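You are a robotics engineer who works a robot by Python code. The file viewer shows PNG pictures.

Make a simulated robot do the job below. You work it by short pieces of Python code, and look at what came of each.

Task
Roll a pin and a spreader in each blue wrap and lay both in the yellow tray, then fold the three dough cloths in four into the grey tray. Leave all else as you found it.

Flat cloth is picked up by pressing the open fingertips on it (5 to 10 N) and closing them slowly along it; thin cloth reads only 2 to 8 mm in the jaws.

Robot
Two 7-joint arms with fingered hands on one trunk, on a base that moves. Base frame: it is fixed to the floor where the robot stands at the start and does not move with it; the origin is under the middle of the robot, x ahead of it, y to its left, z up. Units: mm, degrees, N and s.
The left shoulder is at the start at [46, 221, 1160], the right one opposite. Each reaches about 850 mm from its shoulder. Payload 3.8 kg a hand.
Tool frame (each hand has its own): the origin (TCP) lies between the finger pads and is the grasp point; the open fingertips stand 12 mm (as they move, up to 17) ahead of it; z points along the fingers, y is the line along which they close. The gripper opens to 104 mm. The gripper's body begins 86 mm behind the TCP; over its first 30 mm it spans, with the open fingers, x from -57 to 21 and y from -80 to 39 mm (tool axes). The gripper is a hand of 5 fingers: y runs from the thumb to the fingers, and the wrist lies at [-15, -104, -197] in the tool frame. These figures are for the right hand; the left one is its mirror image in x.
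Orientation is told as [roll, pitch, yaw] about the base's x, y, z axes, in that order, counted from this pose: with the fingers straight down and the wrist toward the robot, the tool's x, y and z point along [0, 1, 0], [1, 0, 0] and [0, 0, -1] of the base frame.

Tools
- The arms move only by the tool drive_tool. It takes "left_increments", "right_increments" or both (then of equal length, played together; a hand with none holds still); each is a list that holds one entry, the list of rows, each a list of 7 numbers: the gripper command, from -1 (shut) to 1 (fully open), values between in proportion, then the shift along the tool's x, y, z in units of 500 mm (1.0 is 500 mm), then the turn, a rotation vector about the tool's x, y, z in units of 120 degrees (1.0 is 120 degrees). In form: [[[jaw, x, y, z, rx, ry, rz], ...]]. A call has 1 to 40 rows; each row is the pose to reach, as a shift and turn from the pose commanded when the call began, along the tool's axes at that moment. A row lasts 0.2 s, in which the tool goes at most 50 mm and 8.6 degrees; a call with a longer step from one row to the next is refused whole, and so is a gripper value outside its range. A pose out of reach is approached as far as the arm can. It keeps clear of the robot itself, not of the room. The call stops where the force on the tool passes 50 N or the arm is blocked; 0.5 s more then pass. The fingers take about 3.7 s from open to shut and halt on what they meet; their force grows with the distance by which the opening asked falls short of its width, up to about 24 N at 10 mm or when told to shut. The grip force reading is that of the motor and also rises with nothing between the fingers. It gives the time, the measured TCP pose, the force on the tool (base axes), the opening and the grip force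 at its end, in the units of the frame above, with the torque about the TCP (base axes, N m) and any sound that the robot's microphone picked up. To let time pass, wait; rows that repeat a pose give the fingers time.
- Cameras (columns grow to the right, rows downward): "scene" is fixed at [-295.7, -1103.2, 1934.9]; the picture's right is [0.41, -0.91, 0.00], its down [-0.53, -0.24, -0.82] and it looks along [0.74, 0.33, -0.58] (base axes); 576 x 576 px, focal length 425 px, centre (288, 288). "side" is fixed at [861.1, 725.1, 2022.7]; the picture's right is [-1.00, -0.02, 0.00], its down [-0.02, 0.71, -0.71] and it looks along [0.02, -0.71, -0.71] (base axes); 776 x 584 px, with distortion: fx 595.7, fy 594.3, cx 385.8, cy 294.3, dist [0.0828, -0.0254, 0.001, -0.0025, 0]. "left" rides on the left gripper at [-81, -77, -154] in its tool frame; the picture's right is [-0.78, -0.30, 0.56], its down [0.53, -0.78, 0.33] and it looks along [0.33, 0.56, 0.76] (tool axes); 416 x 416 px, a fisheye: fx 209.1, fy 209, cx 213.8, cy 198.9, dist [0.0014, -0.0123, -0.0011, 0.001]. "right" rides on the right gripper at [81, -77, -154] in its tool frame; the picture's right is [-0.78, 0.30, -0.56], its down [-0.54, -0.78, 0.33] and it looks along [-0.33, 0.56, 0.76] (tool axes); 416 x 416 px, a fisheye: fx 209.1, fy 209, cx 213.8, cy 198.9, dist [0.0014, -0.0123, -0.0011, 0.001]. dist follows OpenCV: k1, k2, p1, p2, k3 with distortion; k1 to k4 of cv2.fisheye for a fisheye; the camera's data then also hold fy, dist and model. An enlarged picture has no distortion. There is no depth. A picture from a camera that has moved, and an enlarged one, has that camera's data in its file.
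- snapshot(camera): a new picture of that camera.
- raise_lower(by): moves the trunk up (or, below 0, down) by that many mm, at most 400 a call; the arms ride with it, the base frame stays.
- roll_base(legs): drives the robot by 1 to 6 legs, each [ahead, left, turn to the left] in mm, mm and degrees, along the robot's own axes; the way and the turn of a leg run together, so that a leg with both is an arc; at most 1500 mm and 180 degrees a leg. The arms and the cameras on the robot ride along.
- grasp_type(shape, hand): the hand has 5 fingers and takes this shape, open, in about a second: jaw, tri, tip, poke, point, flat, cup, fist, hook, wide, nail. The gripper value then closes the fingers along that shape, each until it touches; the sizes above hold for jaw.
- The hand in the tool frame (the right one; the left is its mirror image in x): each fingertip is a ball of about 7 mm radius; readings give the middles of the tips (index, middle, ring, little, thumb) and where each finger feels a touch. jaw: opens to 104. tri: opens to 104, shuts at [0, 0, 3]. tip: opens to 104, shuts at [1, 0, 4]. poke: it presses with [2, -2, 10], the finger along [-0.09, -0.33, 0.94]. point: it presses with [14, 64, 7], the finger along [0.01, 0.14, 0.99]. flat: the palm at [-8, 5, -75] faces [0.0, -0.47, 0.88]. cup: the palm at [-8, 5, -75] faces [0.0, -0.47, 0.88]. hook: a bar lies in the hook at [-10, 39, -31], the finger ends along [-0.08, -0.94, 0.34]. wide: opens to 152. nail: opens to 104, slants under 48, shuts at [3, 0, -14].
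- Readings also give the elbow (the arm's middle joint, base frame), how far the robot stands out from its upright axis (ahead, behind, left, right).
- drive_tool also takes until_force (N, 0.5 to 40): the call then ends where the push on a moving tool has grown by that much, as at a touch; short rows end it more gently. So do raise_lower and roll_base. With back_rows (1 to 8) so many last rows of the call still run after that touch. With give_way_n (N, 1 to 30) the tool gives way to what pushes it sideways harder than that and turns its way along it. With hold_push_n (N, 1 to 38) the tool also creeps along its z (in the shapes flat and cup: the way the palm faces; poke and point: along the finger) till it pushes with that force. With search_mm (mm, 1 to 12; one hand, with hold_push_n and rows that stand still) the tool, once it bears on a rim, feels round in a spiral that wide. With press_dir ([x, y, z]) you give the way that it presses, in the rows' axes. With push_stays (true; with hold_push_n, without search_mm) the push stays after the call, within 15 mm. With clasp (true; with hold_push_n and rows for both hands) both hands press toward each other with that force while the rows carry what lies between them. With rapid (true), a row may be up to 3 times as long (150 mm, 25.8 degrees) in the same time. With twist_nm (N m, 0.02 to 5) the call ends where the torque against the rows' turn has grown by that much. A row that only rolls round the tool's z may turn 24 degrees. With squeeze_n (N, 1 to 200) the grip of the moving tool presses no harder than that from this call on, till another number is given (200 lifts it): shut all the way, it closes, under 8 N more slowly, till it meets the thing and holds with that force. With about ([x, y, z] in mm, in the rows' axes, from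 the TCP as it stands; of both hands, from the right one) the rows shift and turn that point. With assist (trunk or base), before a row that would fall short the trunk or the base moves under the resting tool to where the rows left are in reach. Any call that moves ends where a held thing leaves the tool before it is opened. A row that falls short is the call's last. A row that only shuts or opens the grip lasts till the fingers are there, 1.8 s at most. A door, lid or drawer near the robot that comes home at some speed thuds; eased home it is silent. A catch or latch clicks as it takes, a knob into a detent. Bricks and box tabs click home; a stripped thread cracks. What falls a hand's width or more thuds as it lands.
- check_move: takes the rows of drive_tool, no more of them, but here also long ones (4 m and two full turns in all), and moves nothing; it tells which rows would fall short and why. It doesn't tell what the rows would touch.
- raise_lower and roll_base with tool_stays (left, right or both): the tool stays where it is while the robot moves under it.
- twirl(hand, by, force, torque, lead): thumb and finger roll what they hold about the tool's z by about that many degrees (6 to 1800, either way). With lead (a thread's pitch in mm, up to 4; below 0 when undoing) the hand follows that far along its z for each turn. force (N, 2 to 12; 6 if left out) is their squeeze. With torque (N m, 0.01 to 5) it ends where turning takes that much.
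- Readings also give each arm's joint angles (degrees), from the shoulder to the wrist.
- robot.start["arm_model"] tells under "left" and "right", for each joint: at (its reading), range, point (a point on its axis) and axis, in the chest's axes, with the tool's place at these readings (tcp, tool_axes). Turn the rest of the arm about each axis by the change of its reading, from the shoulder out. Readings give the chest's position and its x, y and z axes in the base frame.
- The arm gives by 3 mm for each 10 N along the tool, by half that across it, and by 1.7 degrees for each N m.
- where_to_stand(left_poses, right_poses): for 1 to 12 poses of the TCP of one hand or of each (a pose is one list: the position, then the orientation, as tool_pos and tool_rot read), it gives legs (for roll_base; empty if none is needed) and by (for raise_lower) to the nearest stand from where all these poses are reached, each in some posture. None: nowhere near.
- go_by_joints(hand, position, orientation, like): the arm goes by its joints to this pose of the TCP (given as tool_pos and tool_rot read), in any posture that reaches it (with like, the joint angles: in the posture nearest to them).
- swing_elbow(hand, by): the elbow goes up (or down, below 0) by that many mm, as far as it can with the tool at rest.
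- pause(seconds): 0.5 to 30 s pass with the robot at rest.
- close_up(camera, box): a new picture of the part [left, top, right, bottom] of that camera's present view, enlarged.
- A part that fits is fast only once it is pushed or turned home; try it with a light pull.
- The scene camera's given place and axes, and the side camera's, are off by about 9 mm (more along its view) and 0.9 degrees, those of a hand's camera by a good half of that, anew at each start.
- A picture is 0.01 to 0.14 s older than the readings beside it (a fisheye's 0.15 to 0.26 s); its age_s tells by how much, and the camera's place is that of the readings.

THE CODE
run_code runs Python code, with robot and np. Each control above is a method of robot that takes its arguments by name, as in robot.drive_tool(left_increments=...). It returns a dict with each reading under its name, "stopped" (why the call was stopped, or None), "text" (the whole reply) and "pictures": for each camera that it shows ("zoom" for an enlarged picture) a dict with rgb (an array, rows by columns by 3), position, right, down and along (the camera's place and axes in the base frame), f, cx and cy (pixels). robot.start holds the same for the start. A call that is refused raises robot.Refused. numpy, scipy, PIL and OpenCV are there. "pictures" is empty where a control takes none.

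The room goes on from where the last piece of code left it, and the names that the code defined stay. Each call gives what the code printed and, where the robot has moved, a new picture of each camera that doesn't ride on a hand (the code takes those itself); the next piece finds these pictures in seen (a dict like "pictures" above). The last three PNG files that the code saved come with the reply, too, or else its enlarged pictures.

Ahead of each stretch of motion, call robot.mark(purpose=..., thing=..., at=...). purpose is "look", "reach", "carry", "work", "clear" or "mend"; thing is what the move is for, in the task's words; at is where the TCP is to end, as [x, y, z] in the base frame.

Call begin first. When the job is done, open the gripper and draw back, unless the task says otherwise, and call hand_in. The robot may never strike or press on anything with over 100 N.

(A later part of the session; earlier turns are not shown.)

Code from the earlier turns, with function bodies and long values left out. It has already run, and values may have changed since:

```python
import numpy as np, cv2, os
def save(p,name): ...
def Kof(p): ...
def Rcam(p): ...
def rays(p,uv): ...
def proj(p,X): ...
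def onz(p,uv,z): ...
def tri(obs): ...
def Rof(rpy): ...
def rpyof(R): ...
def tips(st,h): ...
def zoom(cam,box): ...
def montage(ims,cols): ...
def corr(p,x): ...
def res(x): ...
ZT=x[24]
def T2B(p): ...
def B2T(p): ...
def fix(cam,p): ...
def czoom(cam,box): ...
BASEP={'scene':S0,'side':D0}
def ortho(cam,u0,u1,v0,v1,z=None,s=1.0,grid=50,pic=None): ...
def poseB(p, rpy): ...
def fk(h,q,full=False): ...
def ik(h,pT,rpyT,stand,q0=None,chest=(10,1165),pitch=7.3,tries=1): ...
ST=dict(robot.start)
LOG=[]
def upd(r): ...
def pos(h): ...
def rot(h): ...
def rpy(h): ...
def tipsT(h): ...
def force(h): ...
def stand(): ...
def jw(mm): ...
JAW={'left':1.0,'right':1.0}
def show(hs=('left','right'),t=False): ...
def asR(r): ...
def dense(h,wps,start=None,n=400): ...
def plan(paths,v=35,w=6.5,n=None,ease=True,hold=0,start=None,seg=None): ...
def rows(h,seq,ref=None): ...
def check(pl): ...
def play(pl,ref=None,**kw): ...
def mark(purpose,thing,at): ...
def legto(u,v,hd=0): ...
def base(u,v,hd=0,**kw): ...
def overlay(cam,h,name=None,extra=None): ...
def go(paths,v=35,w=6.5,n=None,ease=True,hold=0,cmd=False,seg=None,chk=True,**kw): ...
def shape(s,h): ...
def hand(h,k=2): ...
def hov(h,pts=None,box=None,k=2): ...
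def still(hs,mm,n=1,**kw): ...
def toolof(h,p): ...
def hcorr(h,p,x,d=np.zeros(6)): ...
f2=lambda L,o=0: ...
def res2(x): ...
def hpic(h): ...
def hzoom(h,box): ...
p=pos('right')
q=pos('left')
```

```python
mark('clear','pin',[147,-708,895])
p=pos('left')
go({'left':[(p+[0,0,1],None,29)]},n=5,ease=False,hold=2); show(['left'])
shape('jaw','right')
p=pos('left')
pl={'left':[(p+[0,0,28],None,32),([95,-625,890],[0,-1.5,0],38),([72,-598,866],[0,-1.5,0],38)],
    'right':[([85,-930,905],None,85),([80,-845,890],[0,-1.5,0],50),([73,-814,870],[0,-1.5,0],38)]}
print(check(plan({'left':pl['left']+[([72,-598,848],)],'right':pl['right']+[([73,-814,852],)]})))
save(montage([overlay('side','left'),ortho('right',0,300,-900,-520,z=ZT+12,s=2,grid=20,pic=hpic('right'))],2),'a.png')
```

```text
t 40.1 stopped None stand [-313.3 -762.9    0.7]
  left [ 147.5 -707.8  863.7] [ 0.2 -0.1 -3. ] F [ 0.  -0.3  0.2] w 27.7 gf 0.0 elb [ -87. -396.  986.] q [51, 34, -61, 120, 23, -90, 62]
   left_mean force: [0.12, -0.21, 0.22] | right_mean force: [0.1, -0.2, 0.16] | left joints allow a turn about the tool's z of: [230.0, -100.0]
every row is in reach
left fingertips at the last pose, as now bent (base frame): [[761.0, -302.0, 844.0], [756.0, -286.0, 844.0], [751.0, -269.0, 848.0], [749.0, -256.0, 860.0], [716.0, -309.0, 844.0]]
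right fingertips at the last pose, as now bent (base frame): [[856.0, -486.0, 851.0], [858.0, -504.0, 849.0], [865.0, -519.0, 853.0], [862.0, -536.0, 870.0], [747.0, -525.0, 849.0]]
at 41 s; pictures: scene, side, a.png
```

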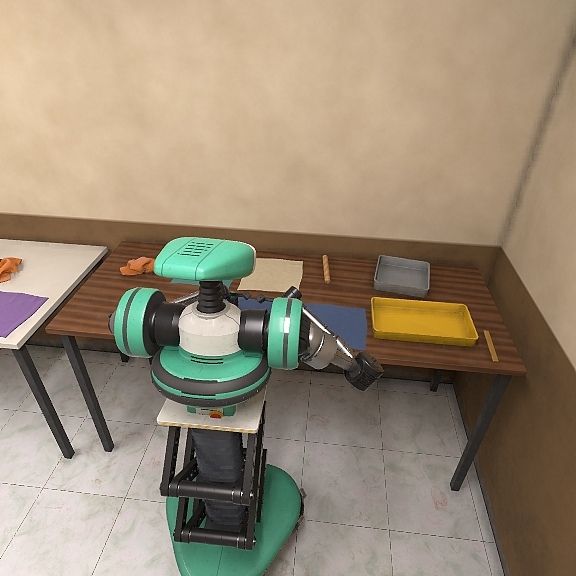

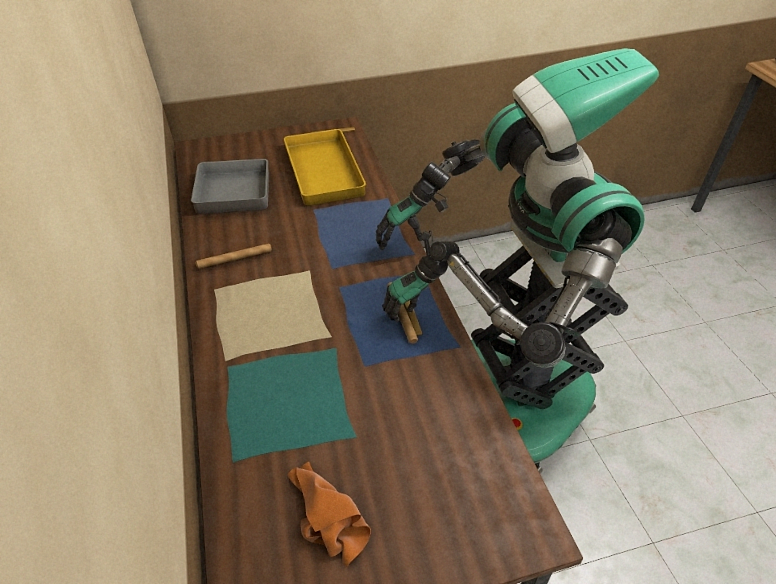

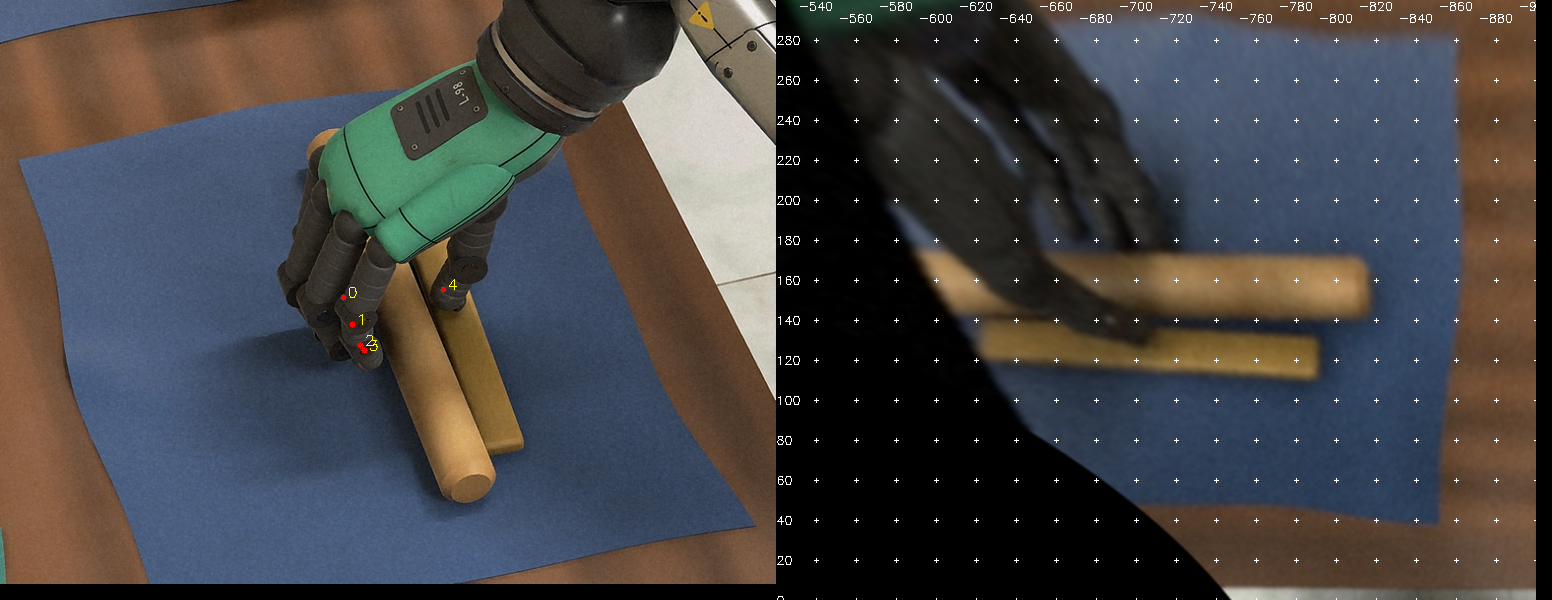

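```python
mark('reach','blue wrap',[72,-598,866])
go(pl,v=25,seg=np.array([3,1,1]),hold=1); show(t=True)
def both(u0,u1,v0,v1,z=None,s=2,grid=20):
    return [ortho(h,u0,u1,v0,v1,z=z,s=s,grid=grid,pic=hpic(h)) for h in('left','right')]
save(montage(both(-20,300,-900,-520,z=ZT+2)+[overlay('side','left'),overlay('side','right')],2),'a.png')
```

```text
t 44.2 stopped None stand [-313.3 -762.9    0.7]
  left [  72.2 -597.7  866.4] [-0.1 -1.3 -0.3] F [ 0.3 -0.3  0. ] w 36.5 gf 0.0 elb [-185. -288. 1038.] q [38, 63, -53, 142, 26, -82, 68]
    tips [[97.9, -604.0, 863.1], [98.4, -587.1, 862.6], [98.2, -569.3, 867.0], [100.1, -555.8, 879.2], [45.8, -596.8, 862.9]]
  right [  72.7 -813.8  870.1] [ 0.  -1.2  0.1] F [ 0.1 -0.   0.3] w 37.4 gf 0.0 elb [ -148. -1102.   920.] q [29, 29, -50, 135, 5, -103, 57]
    tips [[96.6, -806.9, 865.9], [98.3, -825.2, 866.4], [99.4, -840.0, 869.8], [101.5, -856.0, 882.5], [50.3, -813.8, 867.9]]
   left joints allow a turn about the tool's z of: [240.0, -40.0] | right joints allow a turn about the tool's z of: [20.0, -260.0]
at 44 s; pictures: scene, side, a.png
```

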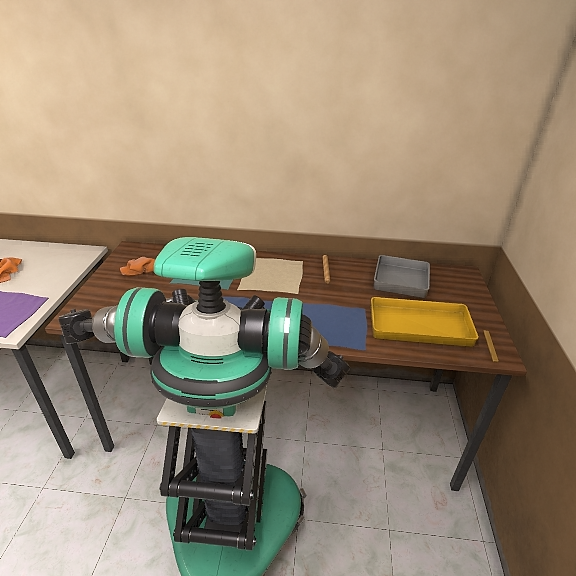

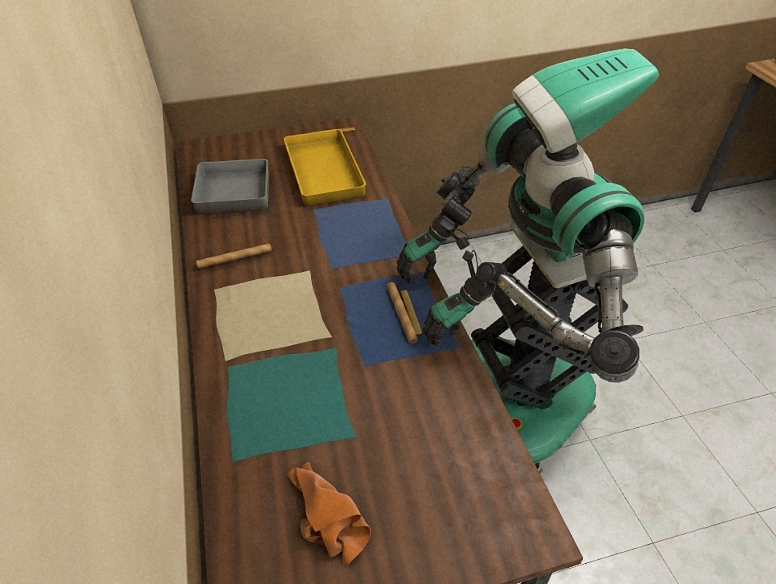

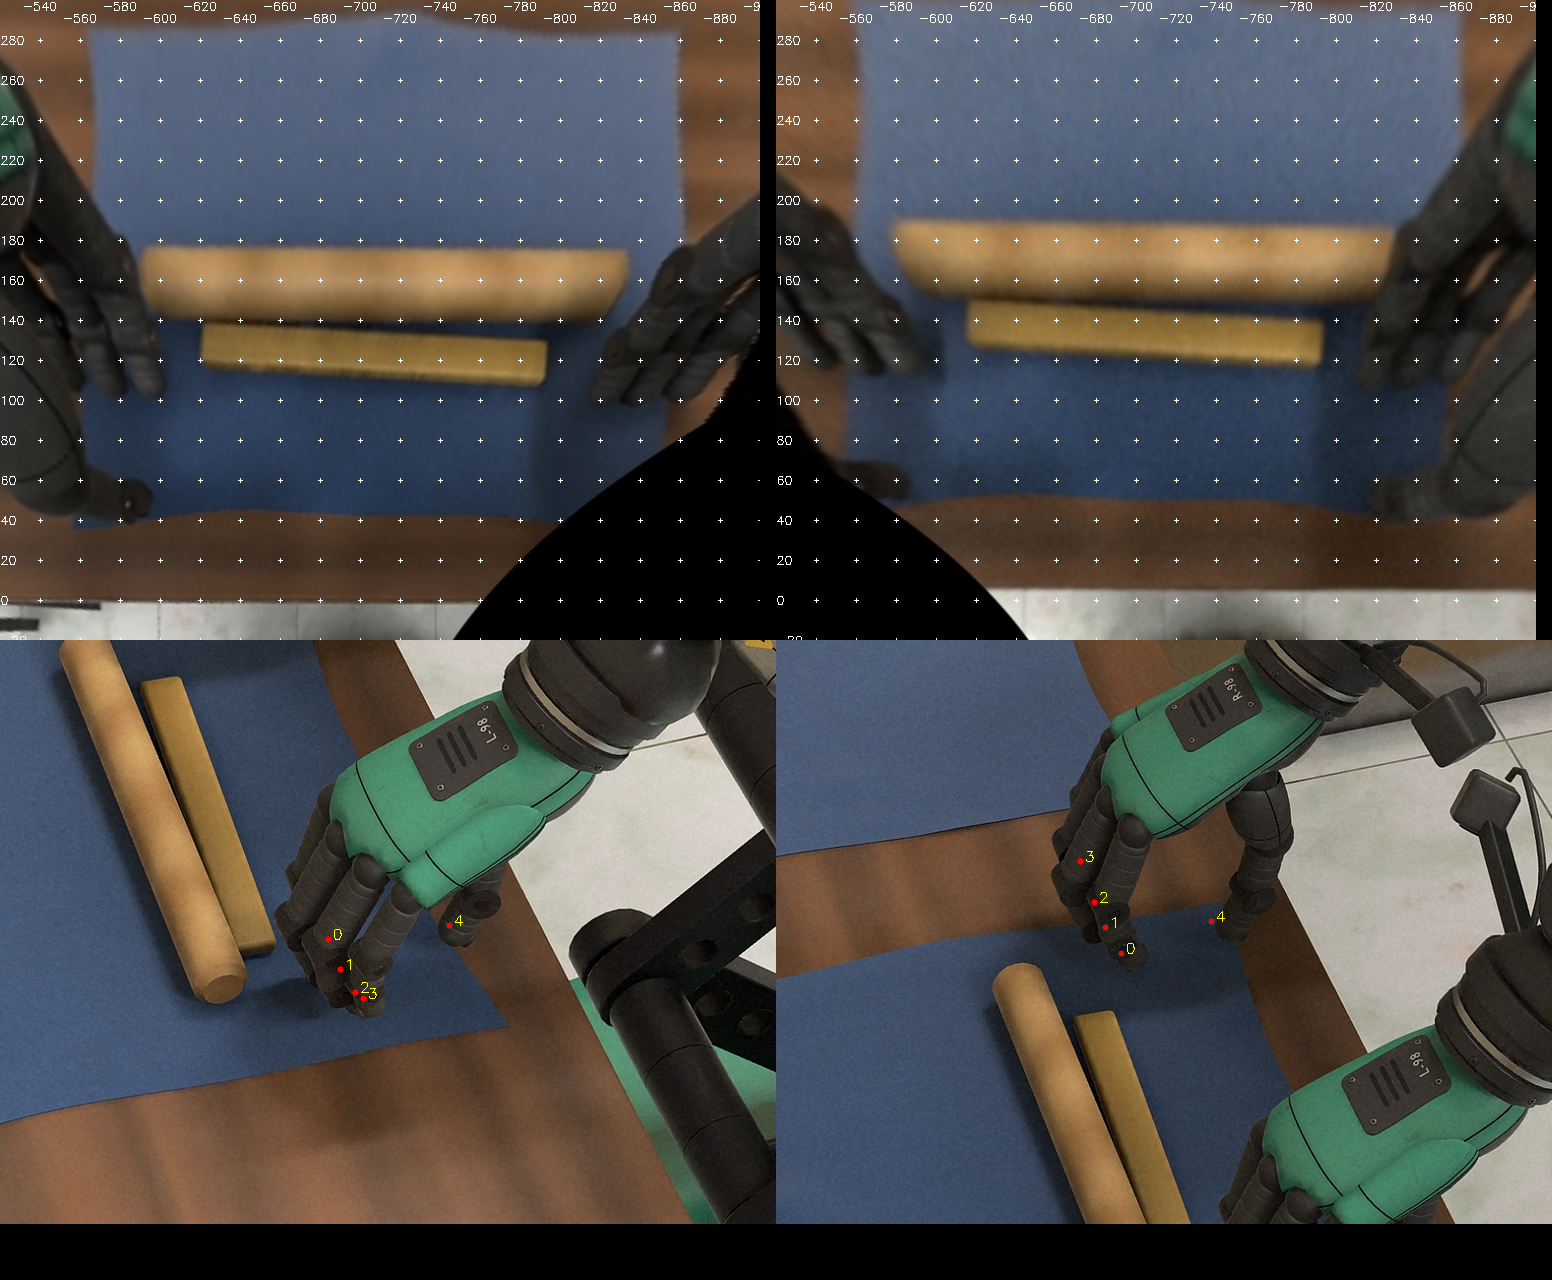

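```python
mark('work','blue wrap',[90,-598,854])
go({'left':[([73.5,-598,857],[0,-1.5,0],38)],'right':[([73,-814,862],[0,-1.5,0],38)]},v=6,ease=False)
still(['left','right'],38,5,hold_push_n=6); show(t=True)
```

```text
t 46.4 stopped None stand [-313.3 -762.9    0.7]
  left [  73.4 -597.5  854.7] [-0.1 -1.7  0.2] F [-0.1  0.9  5.6] w 38.1 gf 0.1 elb [-186. -290. 1034.] q [36, 63, -54, 141, 23, -80, 69]
    tips [[99.1, -603.6, 851.6], [99.4, -586.7, 851.1], [99.0, -568.9, 855.5], [100.7, -555.4, 867.6], [46.7, -596.1, 851.2]]
  right [  73.1 -813.9  857.6] [ 0.1 -1.6  0. ] F [ 0.2 -0.2  4.6] w 40.0 gf 0.1 elb [ -155. -1106.   919.] q [28, 30, -51, 134, 3, -100, 58]
    tips [[99.1, -807.9, 854.7], [98.7, -825.4, 854.1], [99.7, -840.2, 857.4], [101.7, -856.2, 870.1], [46.6, -814.0, 854.0]]
   left_mean force: [0.11, 0.43, 4.56] | left_touch: [-, -, -, -, [-3.8, -30.9, 12.4]] | right_mean force: [0.11, -0.09, 3.59] | left joints allow a turn about the tool's z of: [240.0, -40.0] | right joints allow a turn about the tool's z of: [20.0, -260.0]
at 46 s; pictures: scene, side
```

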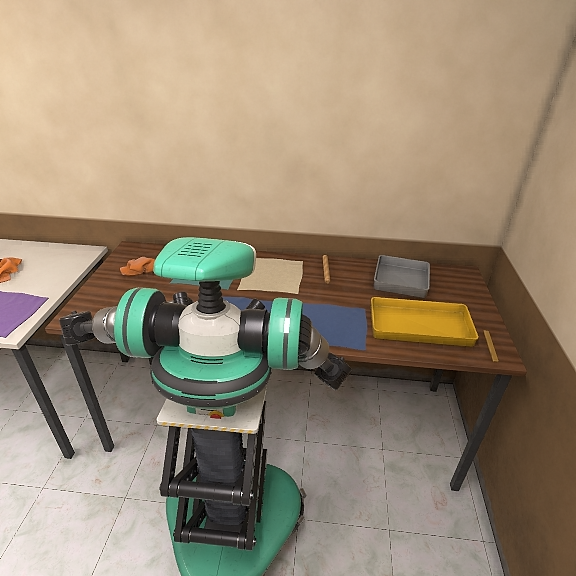

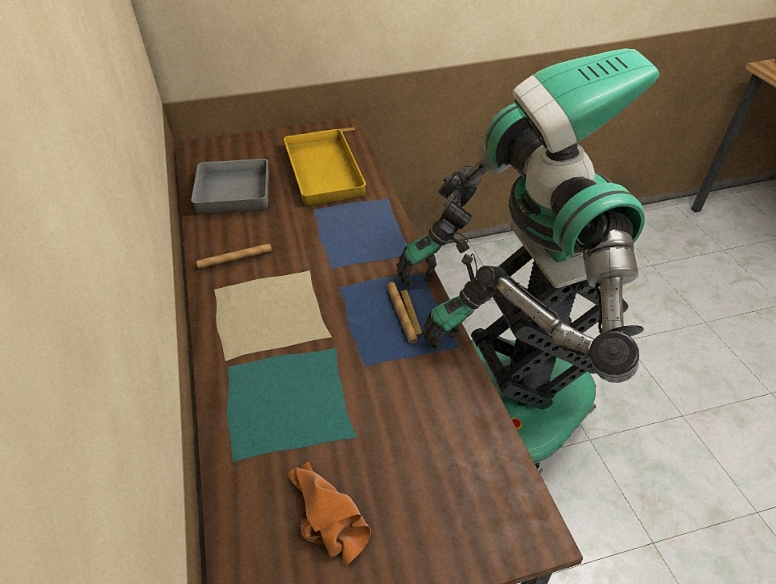

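```python
def pinch(hs,w0,shift,n=9,push=6,sq=20,hold=2):
    hs=[hs] if isinstance(hs,str) else hs; kw={}
    for h in hs:
        sh=shift[h] if isinstance(shift,dict) else shift
        R=rot(h); y=R[:,1].copy(); y[2]=0; y/=np.linalg.norm(y); d=R.T@y*sh/500
        kw[h+'_increments']=[[[jw(w0*(1-min(i,n)/n))]+[float(a) for a in d*min(i,n)/n]+[0,0,0] for i in range(1,n+1+hold)]]
        JAW[h]=-1.0
    r=upd(robot.drive_tool(**kw,hold_push_n=push,squeeze_n=sq)); LOG.append(r['text']); return r
pinch(['left','right'],38,16); show(t=True)
def hz(h,box,k=1.5): return cv2.resize(zoom(h,box)['rgb'],None,fx=k,fy=k,interpolation=cv2.INTER_CUBIC)
def sz(c,w=64,cam='side',k=1):
    P=fix(cam,BASEP[cam]); q=proj(P,T2B(c))[0]; W,H=P['rgb'].shape[1],P['rgb'].shape[0]; hh=w*H/W
    l=min(max(q[0]-w,0),W-2*w); t=min(max(q[1]-hh,0),H-2*hh); im=zoom(cam,[l,t,l+2*w,t+2*hh])['rgb']
    return im if k==1 else cv2.resize(im,None,fx=k,fy=k,interpolation=cv2.INTER_CUBIC)
save(montage([hz('left',[170,130,370,330],1.8),hz('right',[60,130,260,330],1.8),sz([110,-706,860])],2),'a.png')
```

```text
t 48.5 stopped stopped in row 8 (left hand): the held thing left the tool; the commanded pose is now the measured one stand [-313.2 -762.8    0.7]
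  left [  85.1 -598.   854.1] [-0.1 -2.   0.2] F [ 0.4 -0.   5.2] w 3.7 gf 16.8 elb [-182. -293. 1030.] q [37, 62, -54, 139, 23, -80, 68]
    tips [[94.6, -603.8, 850.3], [93.9, -586.4, 850.6], [94.7, -570.6, 853.6], [96.3, -554.4, 867.0], [78.6, -597.9, 851.8]]
  right [  84.4 -813.2  857.2] [ 0.2 -2.1  0.2] F [0.5 0.8 2.7] w 8.4 gf 19.7 elb [ -151. -1105.   919.] q [29, 29, -50, 132, 4, -99, 57]
    tips [[94.9, -806.9, 854.3], [93.4, -824.2, 855.5], [90.1, -839.7, 856.4], [92.4, -856.2, 868.7], [83.7, -811.5, 858.4]]
   left_touch: [-, -, -, -, [-4.3, -10.0, 11.5]] | left joints allow a turn about the tool's z of: [240.0, -40.0] | right joints allow a turn about the tool's z of: [50.0, -250.0] | stopped in row 8 (left hand): the held thing left the tool; the commanded pose is now the measured one
at 49 s; pictures: scene, side, a.png
```

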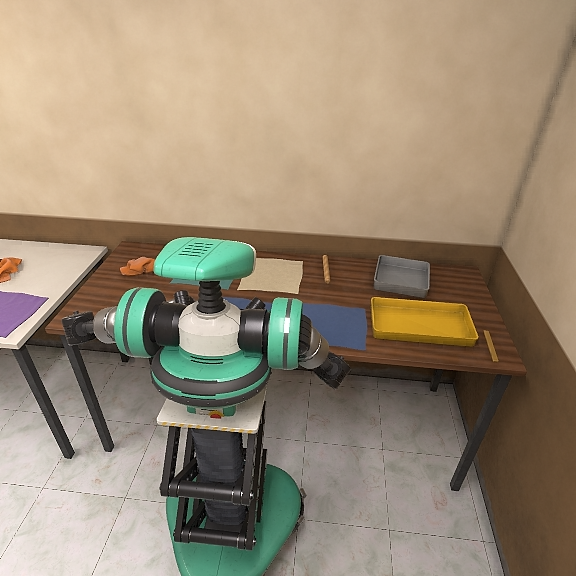

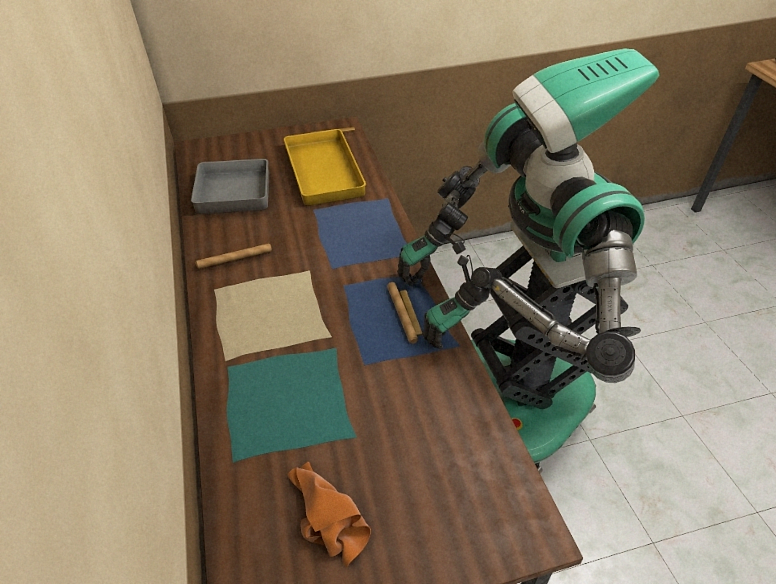

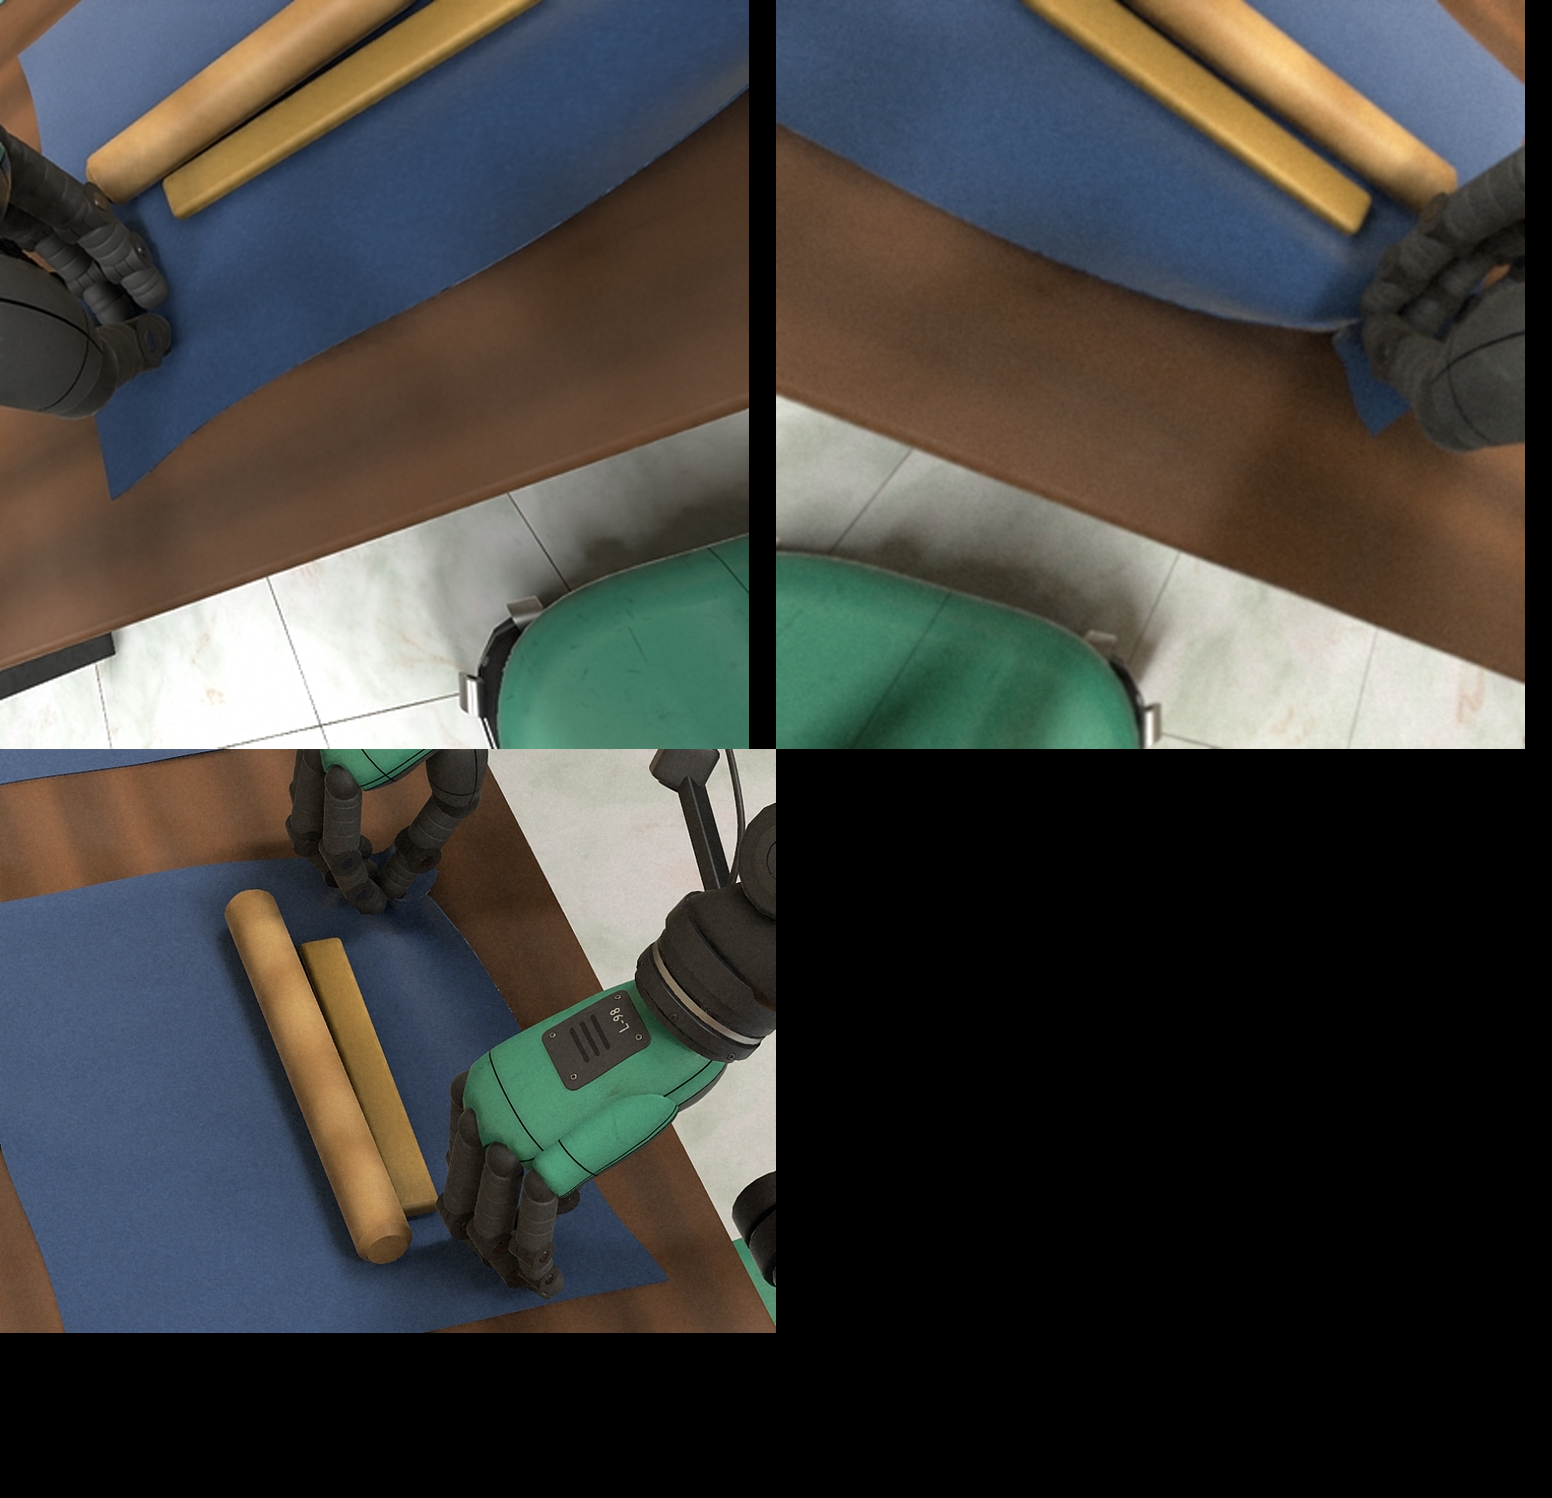

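```python
save(montage([hz('left',[175,185,255,265],1.8),hz('right',[170,185,260,275],1.8),sz([85,-814,860],32),sz([85,-598,860],32)],2),'a.png')
save(montage(both(-20,300,-900,-520,z=ZT+2),2),'b.png')
```

```text
at 49 s; pictures: a.png, b.png
```

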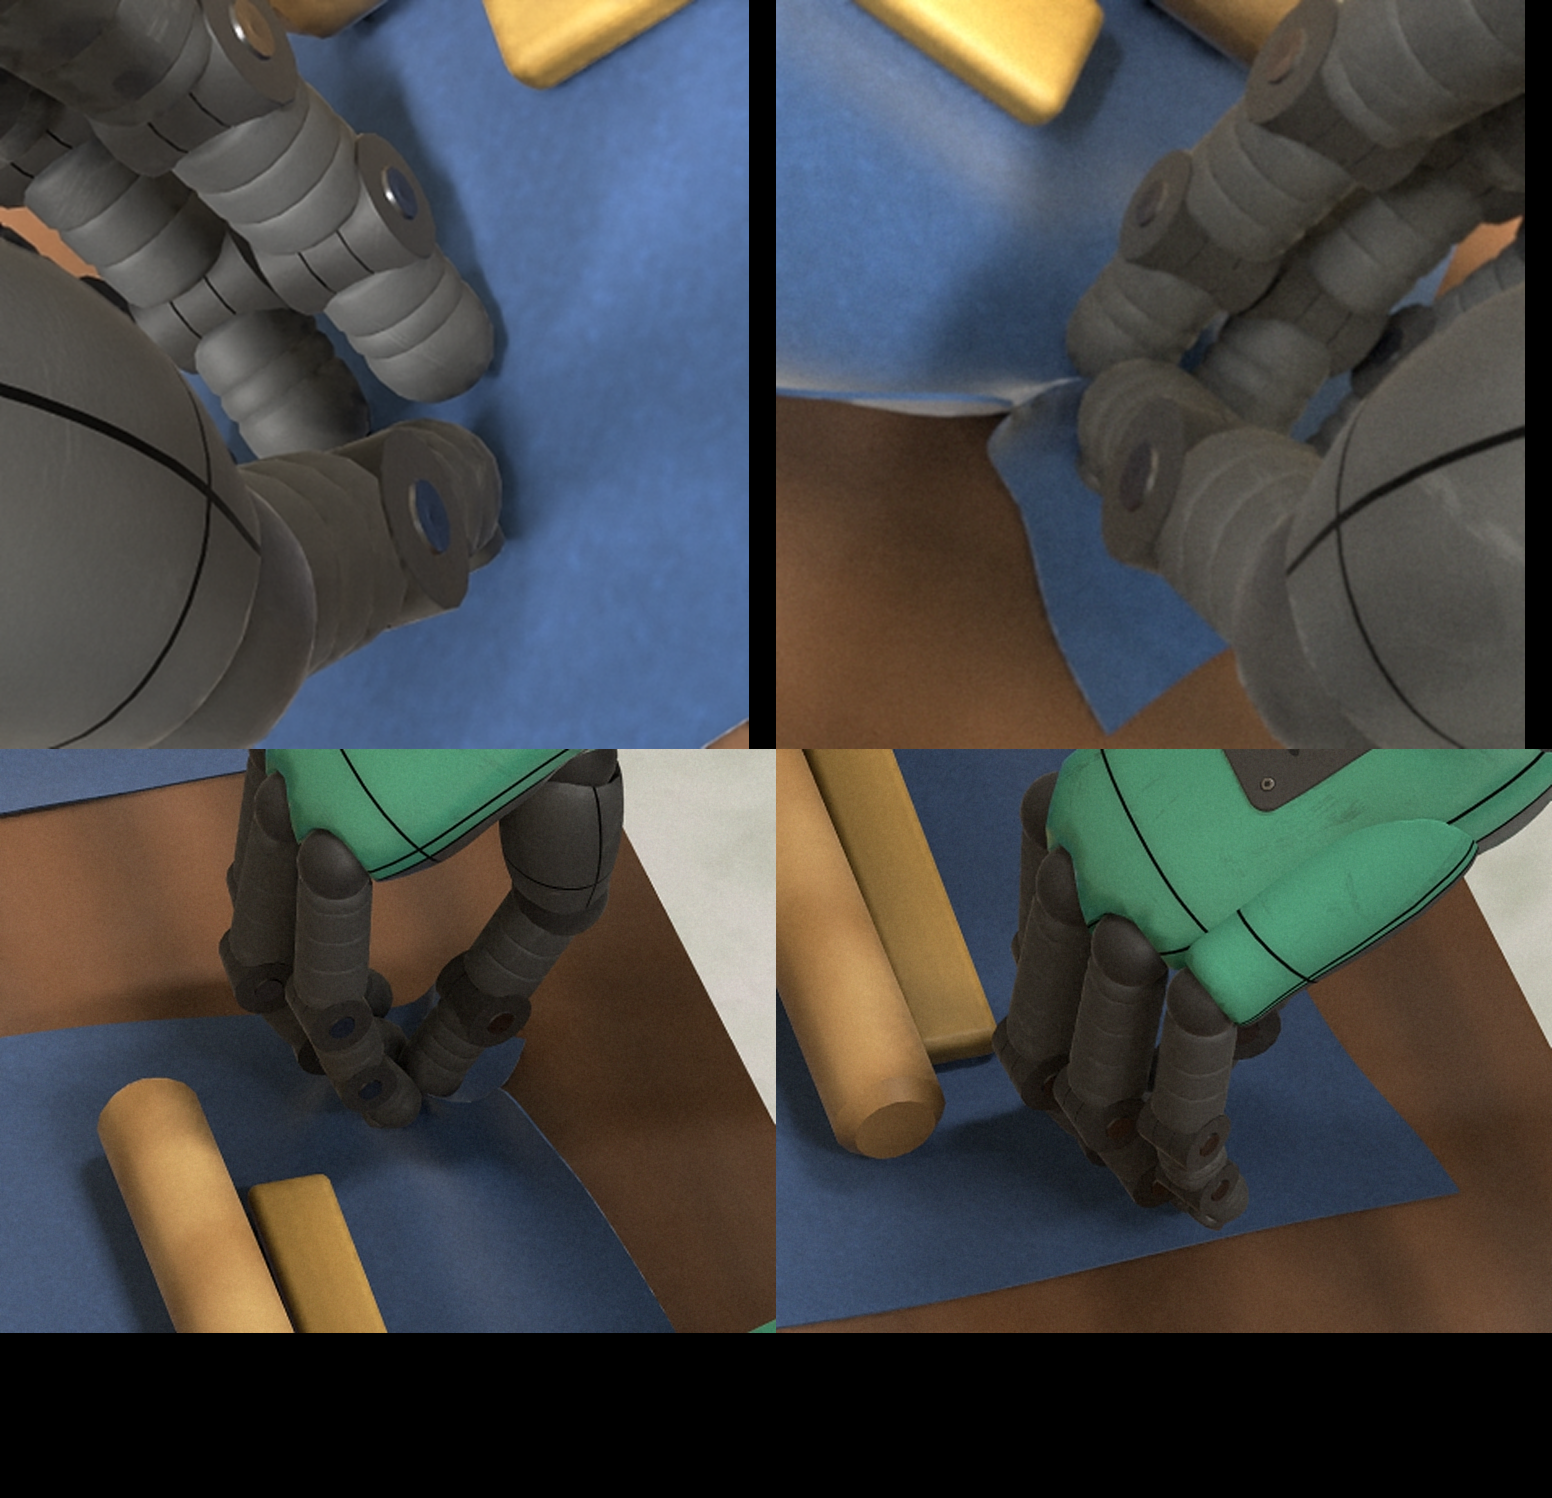

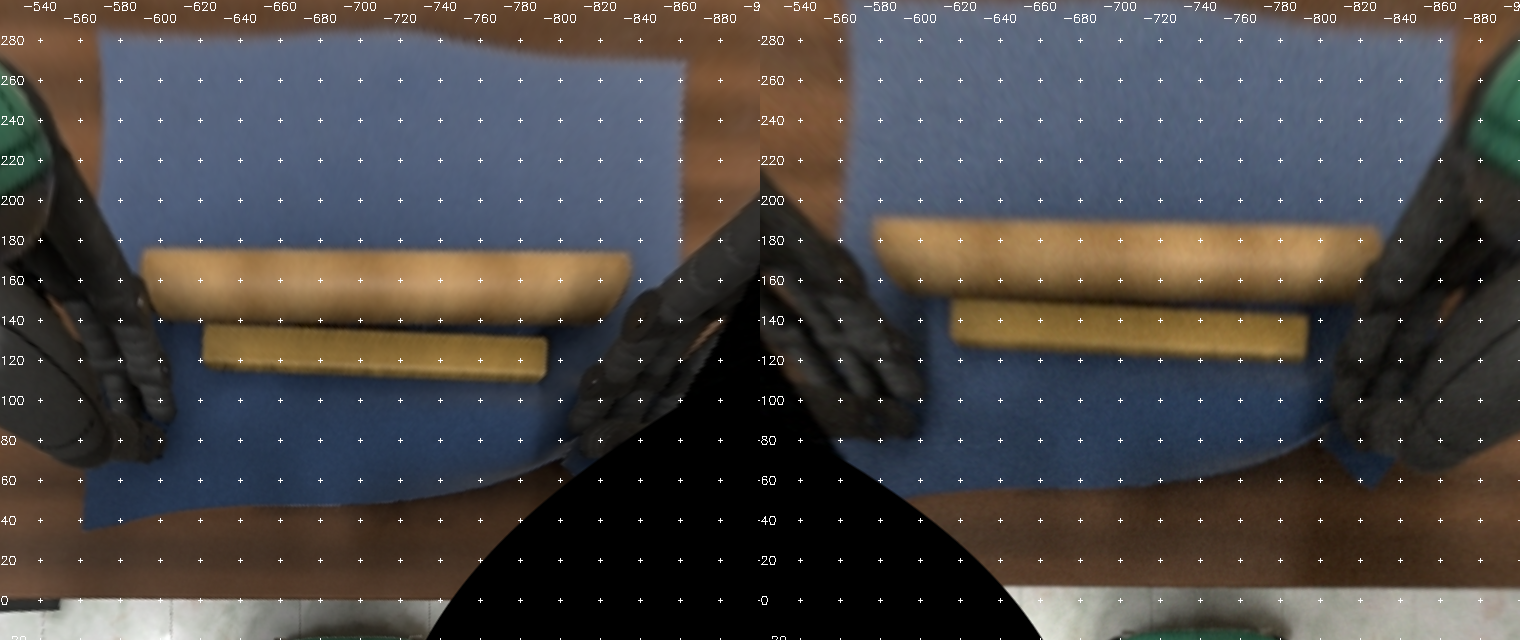

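```python
mark('mend','blue wrap',[86,-604,854])
go({'left':[([83,-601,863],[0,-1,0],20),([79,-604,858],[0,-0.5,0],38)]},n=8,ease=False,hold=1)
still('left',38,5,hold_push_n=7); show(['left'],t=True)
```

```text
t 52.5 stopped None stand [-313.3 -762.9    0.7]
  left [  79.1 -604.4  854.7] [ 0.1 -0.7 -0.3] F [0.  1.1 8.2] w 36.1 gf 0.1 elb [-178. -298. 1025.] q [38, 60, -54, 139, 24, -82, 67]
    tips [[104.7, -610.9, 851.3], [104.6, -593.4, 850.5], [105.3, -576.3, 854.3], [106.8, -561.5, 867.7], [53.2, -604.1, 851.9]]
   left_mean force: [-0.11, 1.04, 6.38] | left_touch: [-, -, -, -, [-4.3, -29.6, 11.1]] | right_mean force: [0.75, 0.36, 3.98] | left joints allow a turn about the tool's z of: [240.0, -40.0]
at 53 s; pictures: scene, side
```

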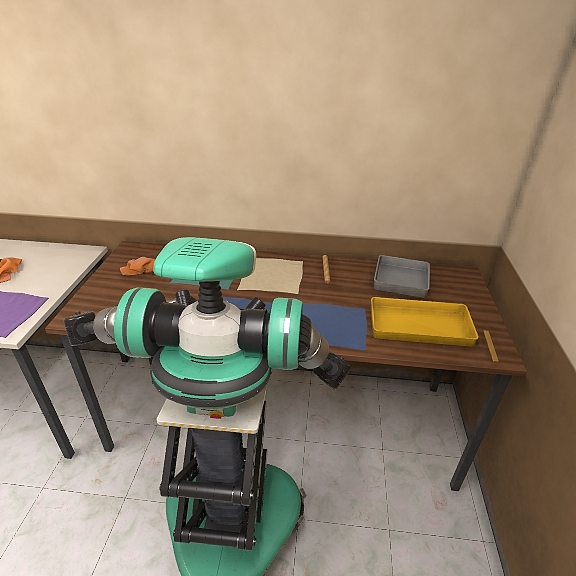

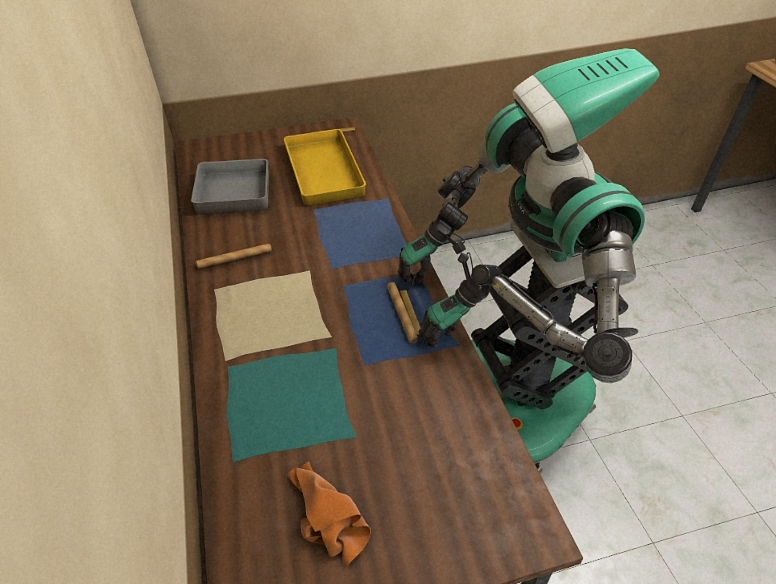

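```python
pinch('left',36,8,n=10,push=7); show(t=True)
save(montage([hz('left',[175,185,255,265],1.8),hz('left',[170,130,370,330],1.8),sz([110,-706,860]),sz([85,-598,860],32)],2),'a.png')
```

```text
t 54.9 stopped stopped in row 6 (left hand): the held thing left the tool; the commanded pose is now the measured one stand [-313.4 -762.9    0.7]
  left [  82.8 -603.8  853. ] [ 0.2 -0.7 -0.3] F [ 1.  -0.1  1.6] w 14.3 gf 14.9 elb [-178. -299. 1024.] q [38, 60, -54, 138, 24, -82, 67]
    tips [[94.0, -610.7, 851.4], [97.2, -592.6, 850.7], [96.1, -576.6, 852.4], [96.5, -560.5, 865.5], [78.9, -604.9, 853.5]]
  right [  84.2 -813.3  858.1] [ 0.2 -2.   0.2] F [0.4 0.1 1.6] w 2.2 gf 0.6 elb [ -151. -1104.   919.] q [29, 29, -50, 133, 4, -99, 57]
    tips [[90.6, -807.5, 854.6], [90.6, -823.3, 854.3], [87.2, -840.0, 856.3], [87.9, -855.4, 869.9], [76.6, -812.7, 855.3]]
   left joints allow a turn about the tool's z of: [240.0, -40.0] | stopped in row 6 (left hand): the held thing left the tool; the commanded pose is now the measured one
at 55 s; pictures: scene, side, a.png
```

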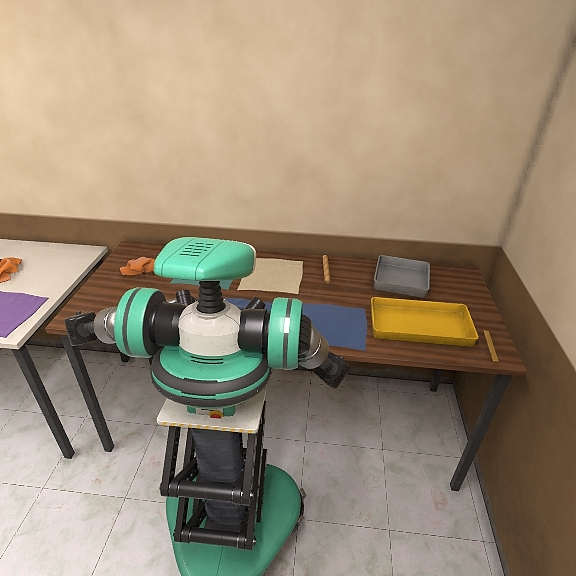

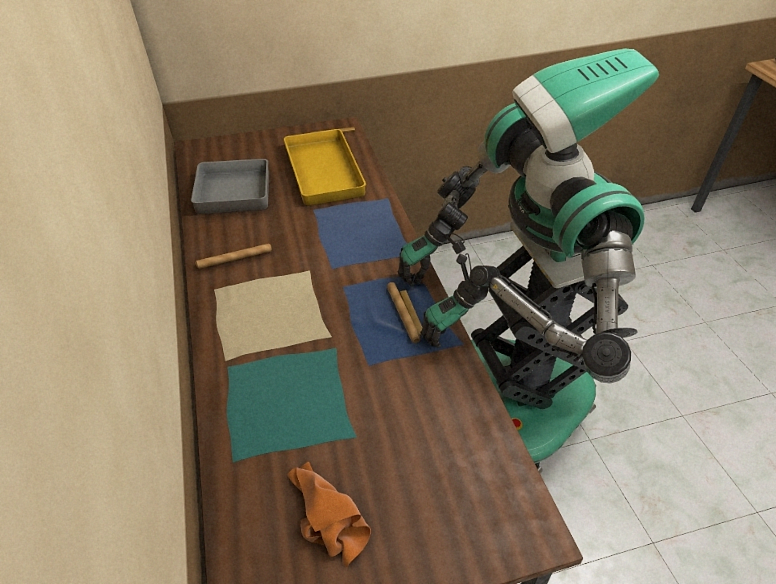

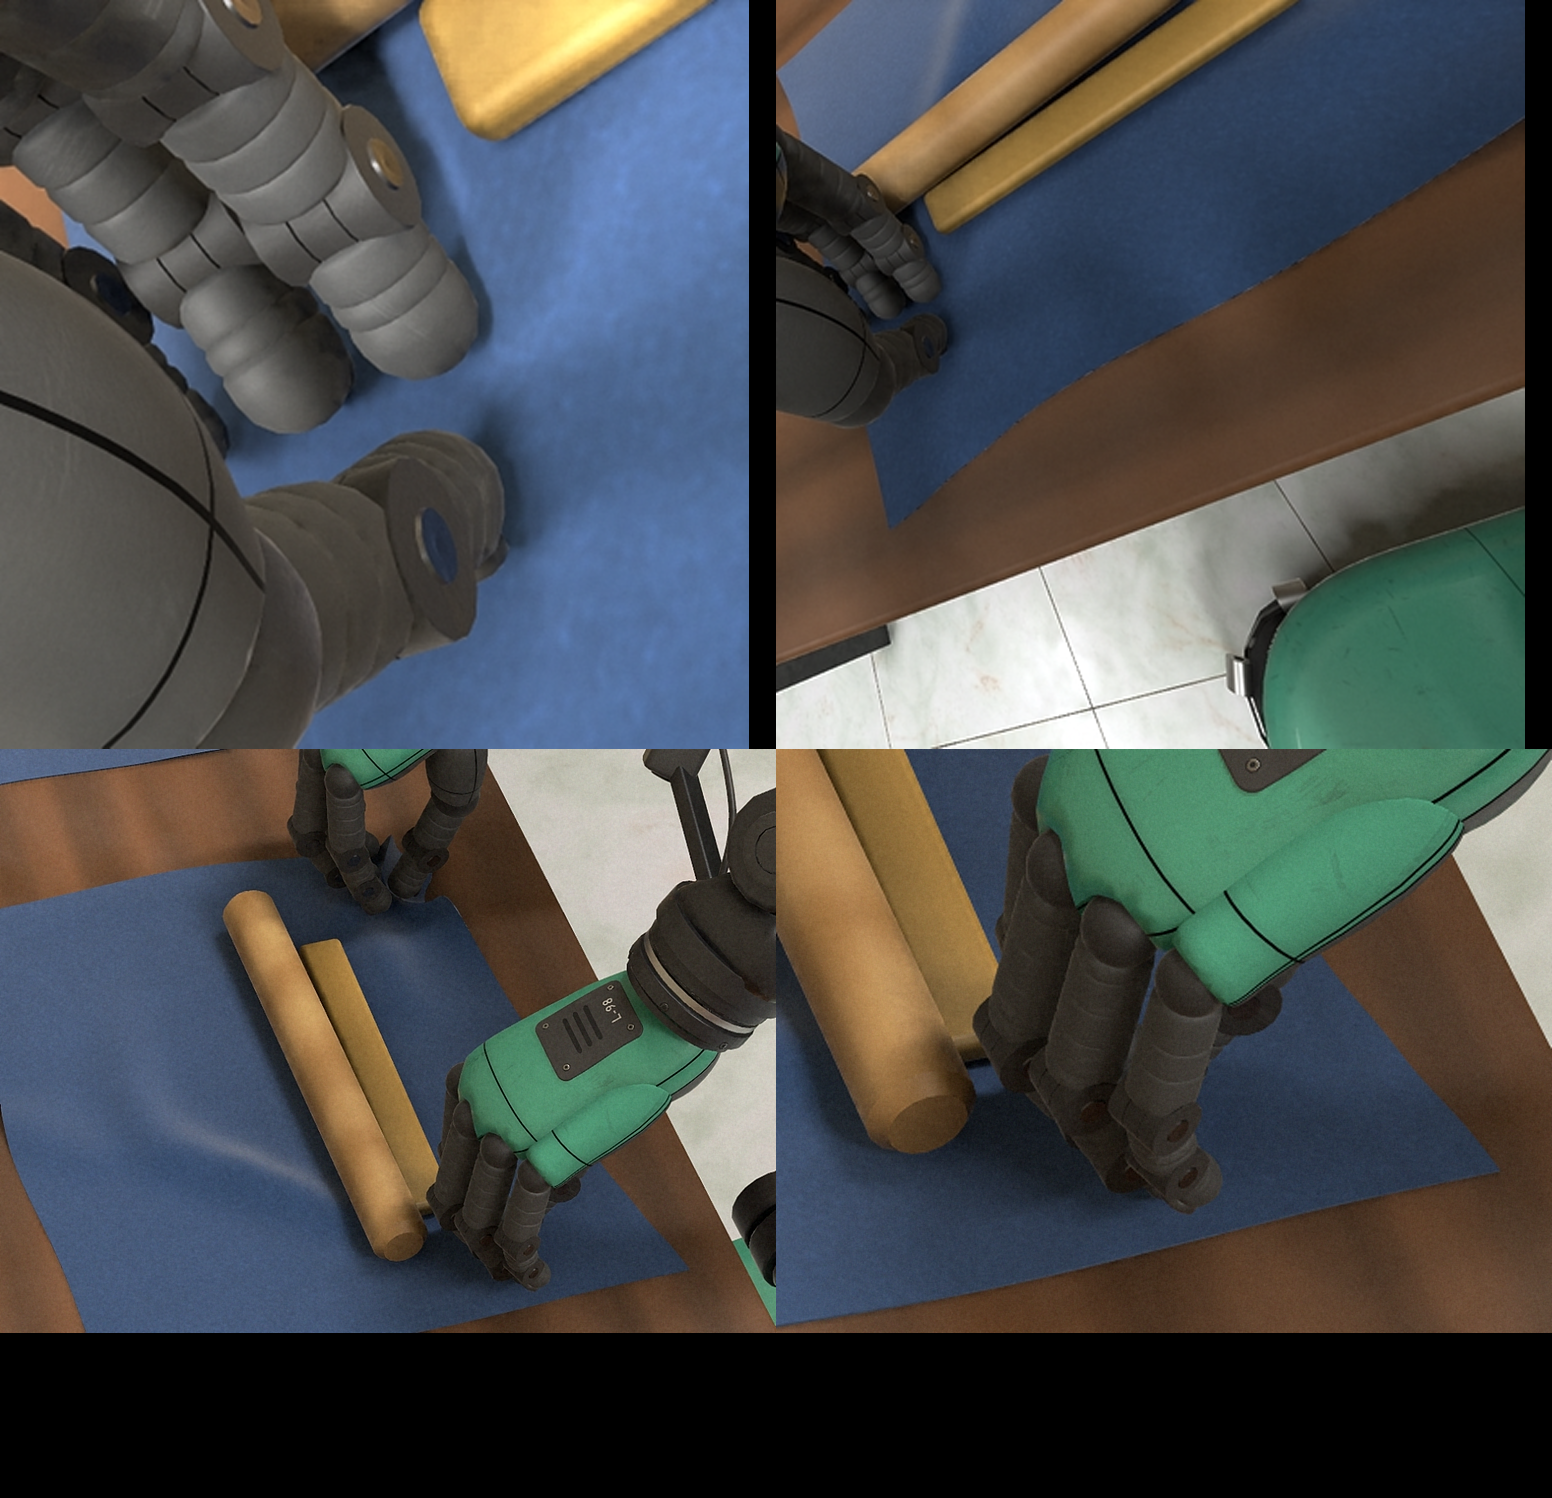

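```python
upd(robot.pause(seconds=0.5)); show(t=True); print(ST['left_fingertips'],ST['right_fingertips'])
save(montage([hz('left',[175,185,255,265],1.8),hz('right',[170,185,260,275],1.8),sz([85,-814,860],32),sz([85,-598,860],32)],2),'a.png')
save(montage(both(-20,300,-900,-520,z=ZT+2),2),'b.png')
print(LOG[-1])
```

```text
t 55.6 stopped None stand [-313.3 -762.9    0.7]
  left [  82.9 -604.   854.5] [ 0.1 -0.8 -0.3] F [-1.3 -0.   5.3] w 13.4 gf 0.1 elb [-178. -299. 1025.] q [38, 60, -54, 138, 24, -82, 66]
    tips [[95.6, -609.4, 850.7], [97.3, -593.0, 851.0], [98.4, -576.1, 853.6], [99.8, -562.1, 866.4], [68.1, -603.6, 851.0]]
  right [  84.2 -813.3  858.2] [ 0.2 -2.   0.2] F [0.4 0.2 0.9] w 2.2 gf 0.7 elb [ -151. -1104.   920.] q [29, 29, -50, 133, 4, -99, 57]
    tips [[90.6, -807.5, 854.7], [91.4, -824.3, 854.3], [87.2, -840.0, 856.4], [87.9, -855.4, 870.0], [76.6, -812.7, 855.4]]
   left_mean force: [-0.37, -0.11, 4.04] | right_mean force: [0.27, 0.19, 1.1]
[[-5.3, 12.7, 4.0], [11.1, 14.3, 3.7], [28.0, 15.4, 1.2], [42.0, 16.9, -11.6], [0.3, -14.8, 3.3]] [[5.8, 6.3, 3.7], [-11.0, 7.1, 4.1], [-26.7, 2.9, 1.8], [-42.1, 4.0, -11.8], [0.6, -7.7, 2.5]]
time_s: 54.9
left_tool_pos: [749.9, -305.5, 853.0]
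left_tool_rot: [0.2, -0.7, 16.9]
left_wrist_force: [1.0, 0.2, 1.6]
left_ft_torque: [-0.01, 0.03, 0.0]
left_width: 14.3
left_finger_force: 14.9
left_shape: jaw
left_fingertips: [[-6.9, 11.2, 1.7], [11.3, 14.3, 2.5], [27.3, 13.1, 0.9], [43.4, 13.6, -12.2], [-1.1, -3.9, -0.6]]
left_joint angles: [37.6, 59.8, -53.8, 138.4, 24.3, -81.6, 66.6]
left_elbow: [411.0, -91.0, 1024.1]
right_tool_pos: [813.0, -505.3, 858.1]
right_tool_rot: [0.2, -2.0, 17.4]
right_wrist_force: [0.4, 0.2, 1.6]
right_ft_torque: [-0.02, 0.0, -0.02]
right_width: 2.2
right_finger_force: 0.6
right_shape: jaw
right_fingertips: [[5.8, 6.3, 3.7], [-10.0, 6.3, 4.0], [-26.7, 2.9, 1.8], [-42.1, 4.0, -11.8], [0.6, -7.7, 2.5]]
right_joint angles: [28.8, 29.3, -50.2, 132.6, 3.8, -99.2, 57.1]
right_elbow: [673.9, -852.0, 919.1]
left joints allow a turn about the tool's z of: [240.0, -40.0]
trunk travel left (down, up): [-237.0, 219.0]
robot x, y, heading: [418.3, -574.4, 17.9]
stands out: [460.0, 370.0, 530.0, 410.0]
chest position: [420.8, -573.0, 1164.8]
chest axes: [[0.9435, 0.3062, -0.1268], [-0.3087, 0.9512, 0.0], [0.1206, 0.0391, 0.9919]]
stopped in row 6 (left hand): the held thing left the tool; the commanded pose is now the measured one
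at 57 s; pictures: scene, side, a.png, b.png
```

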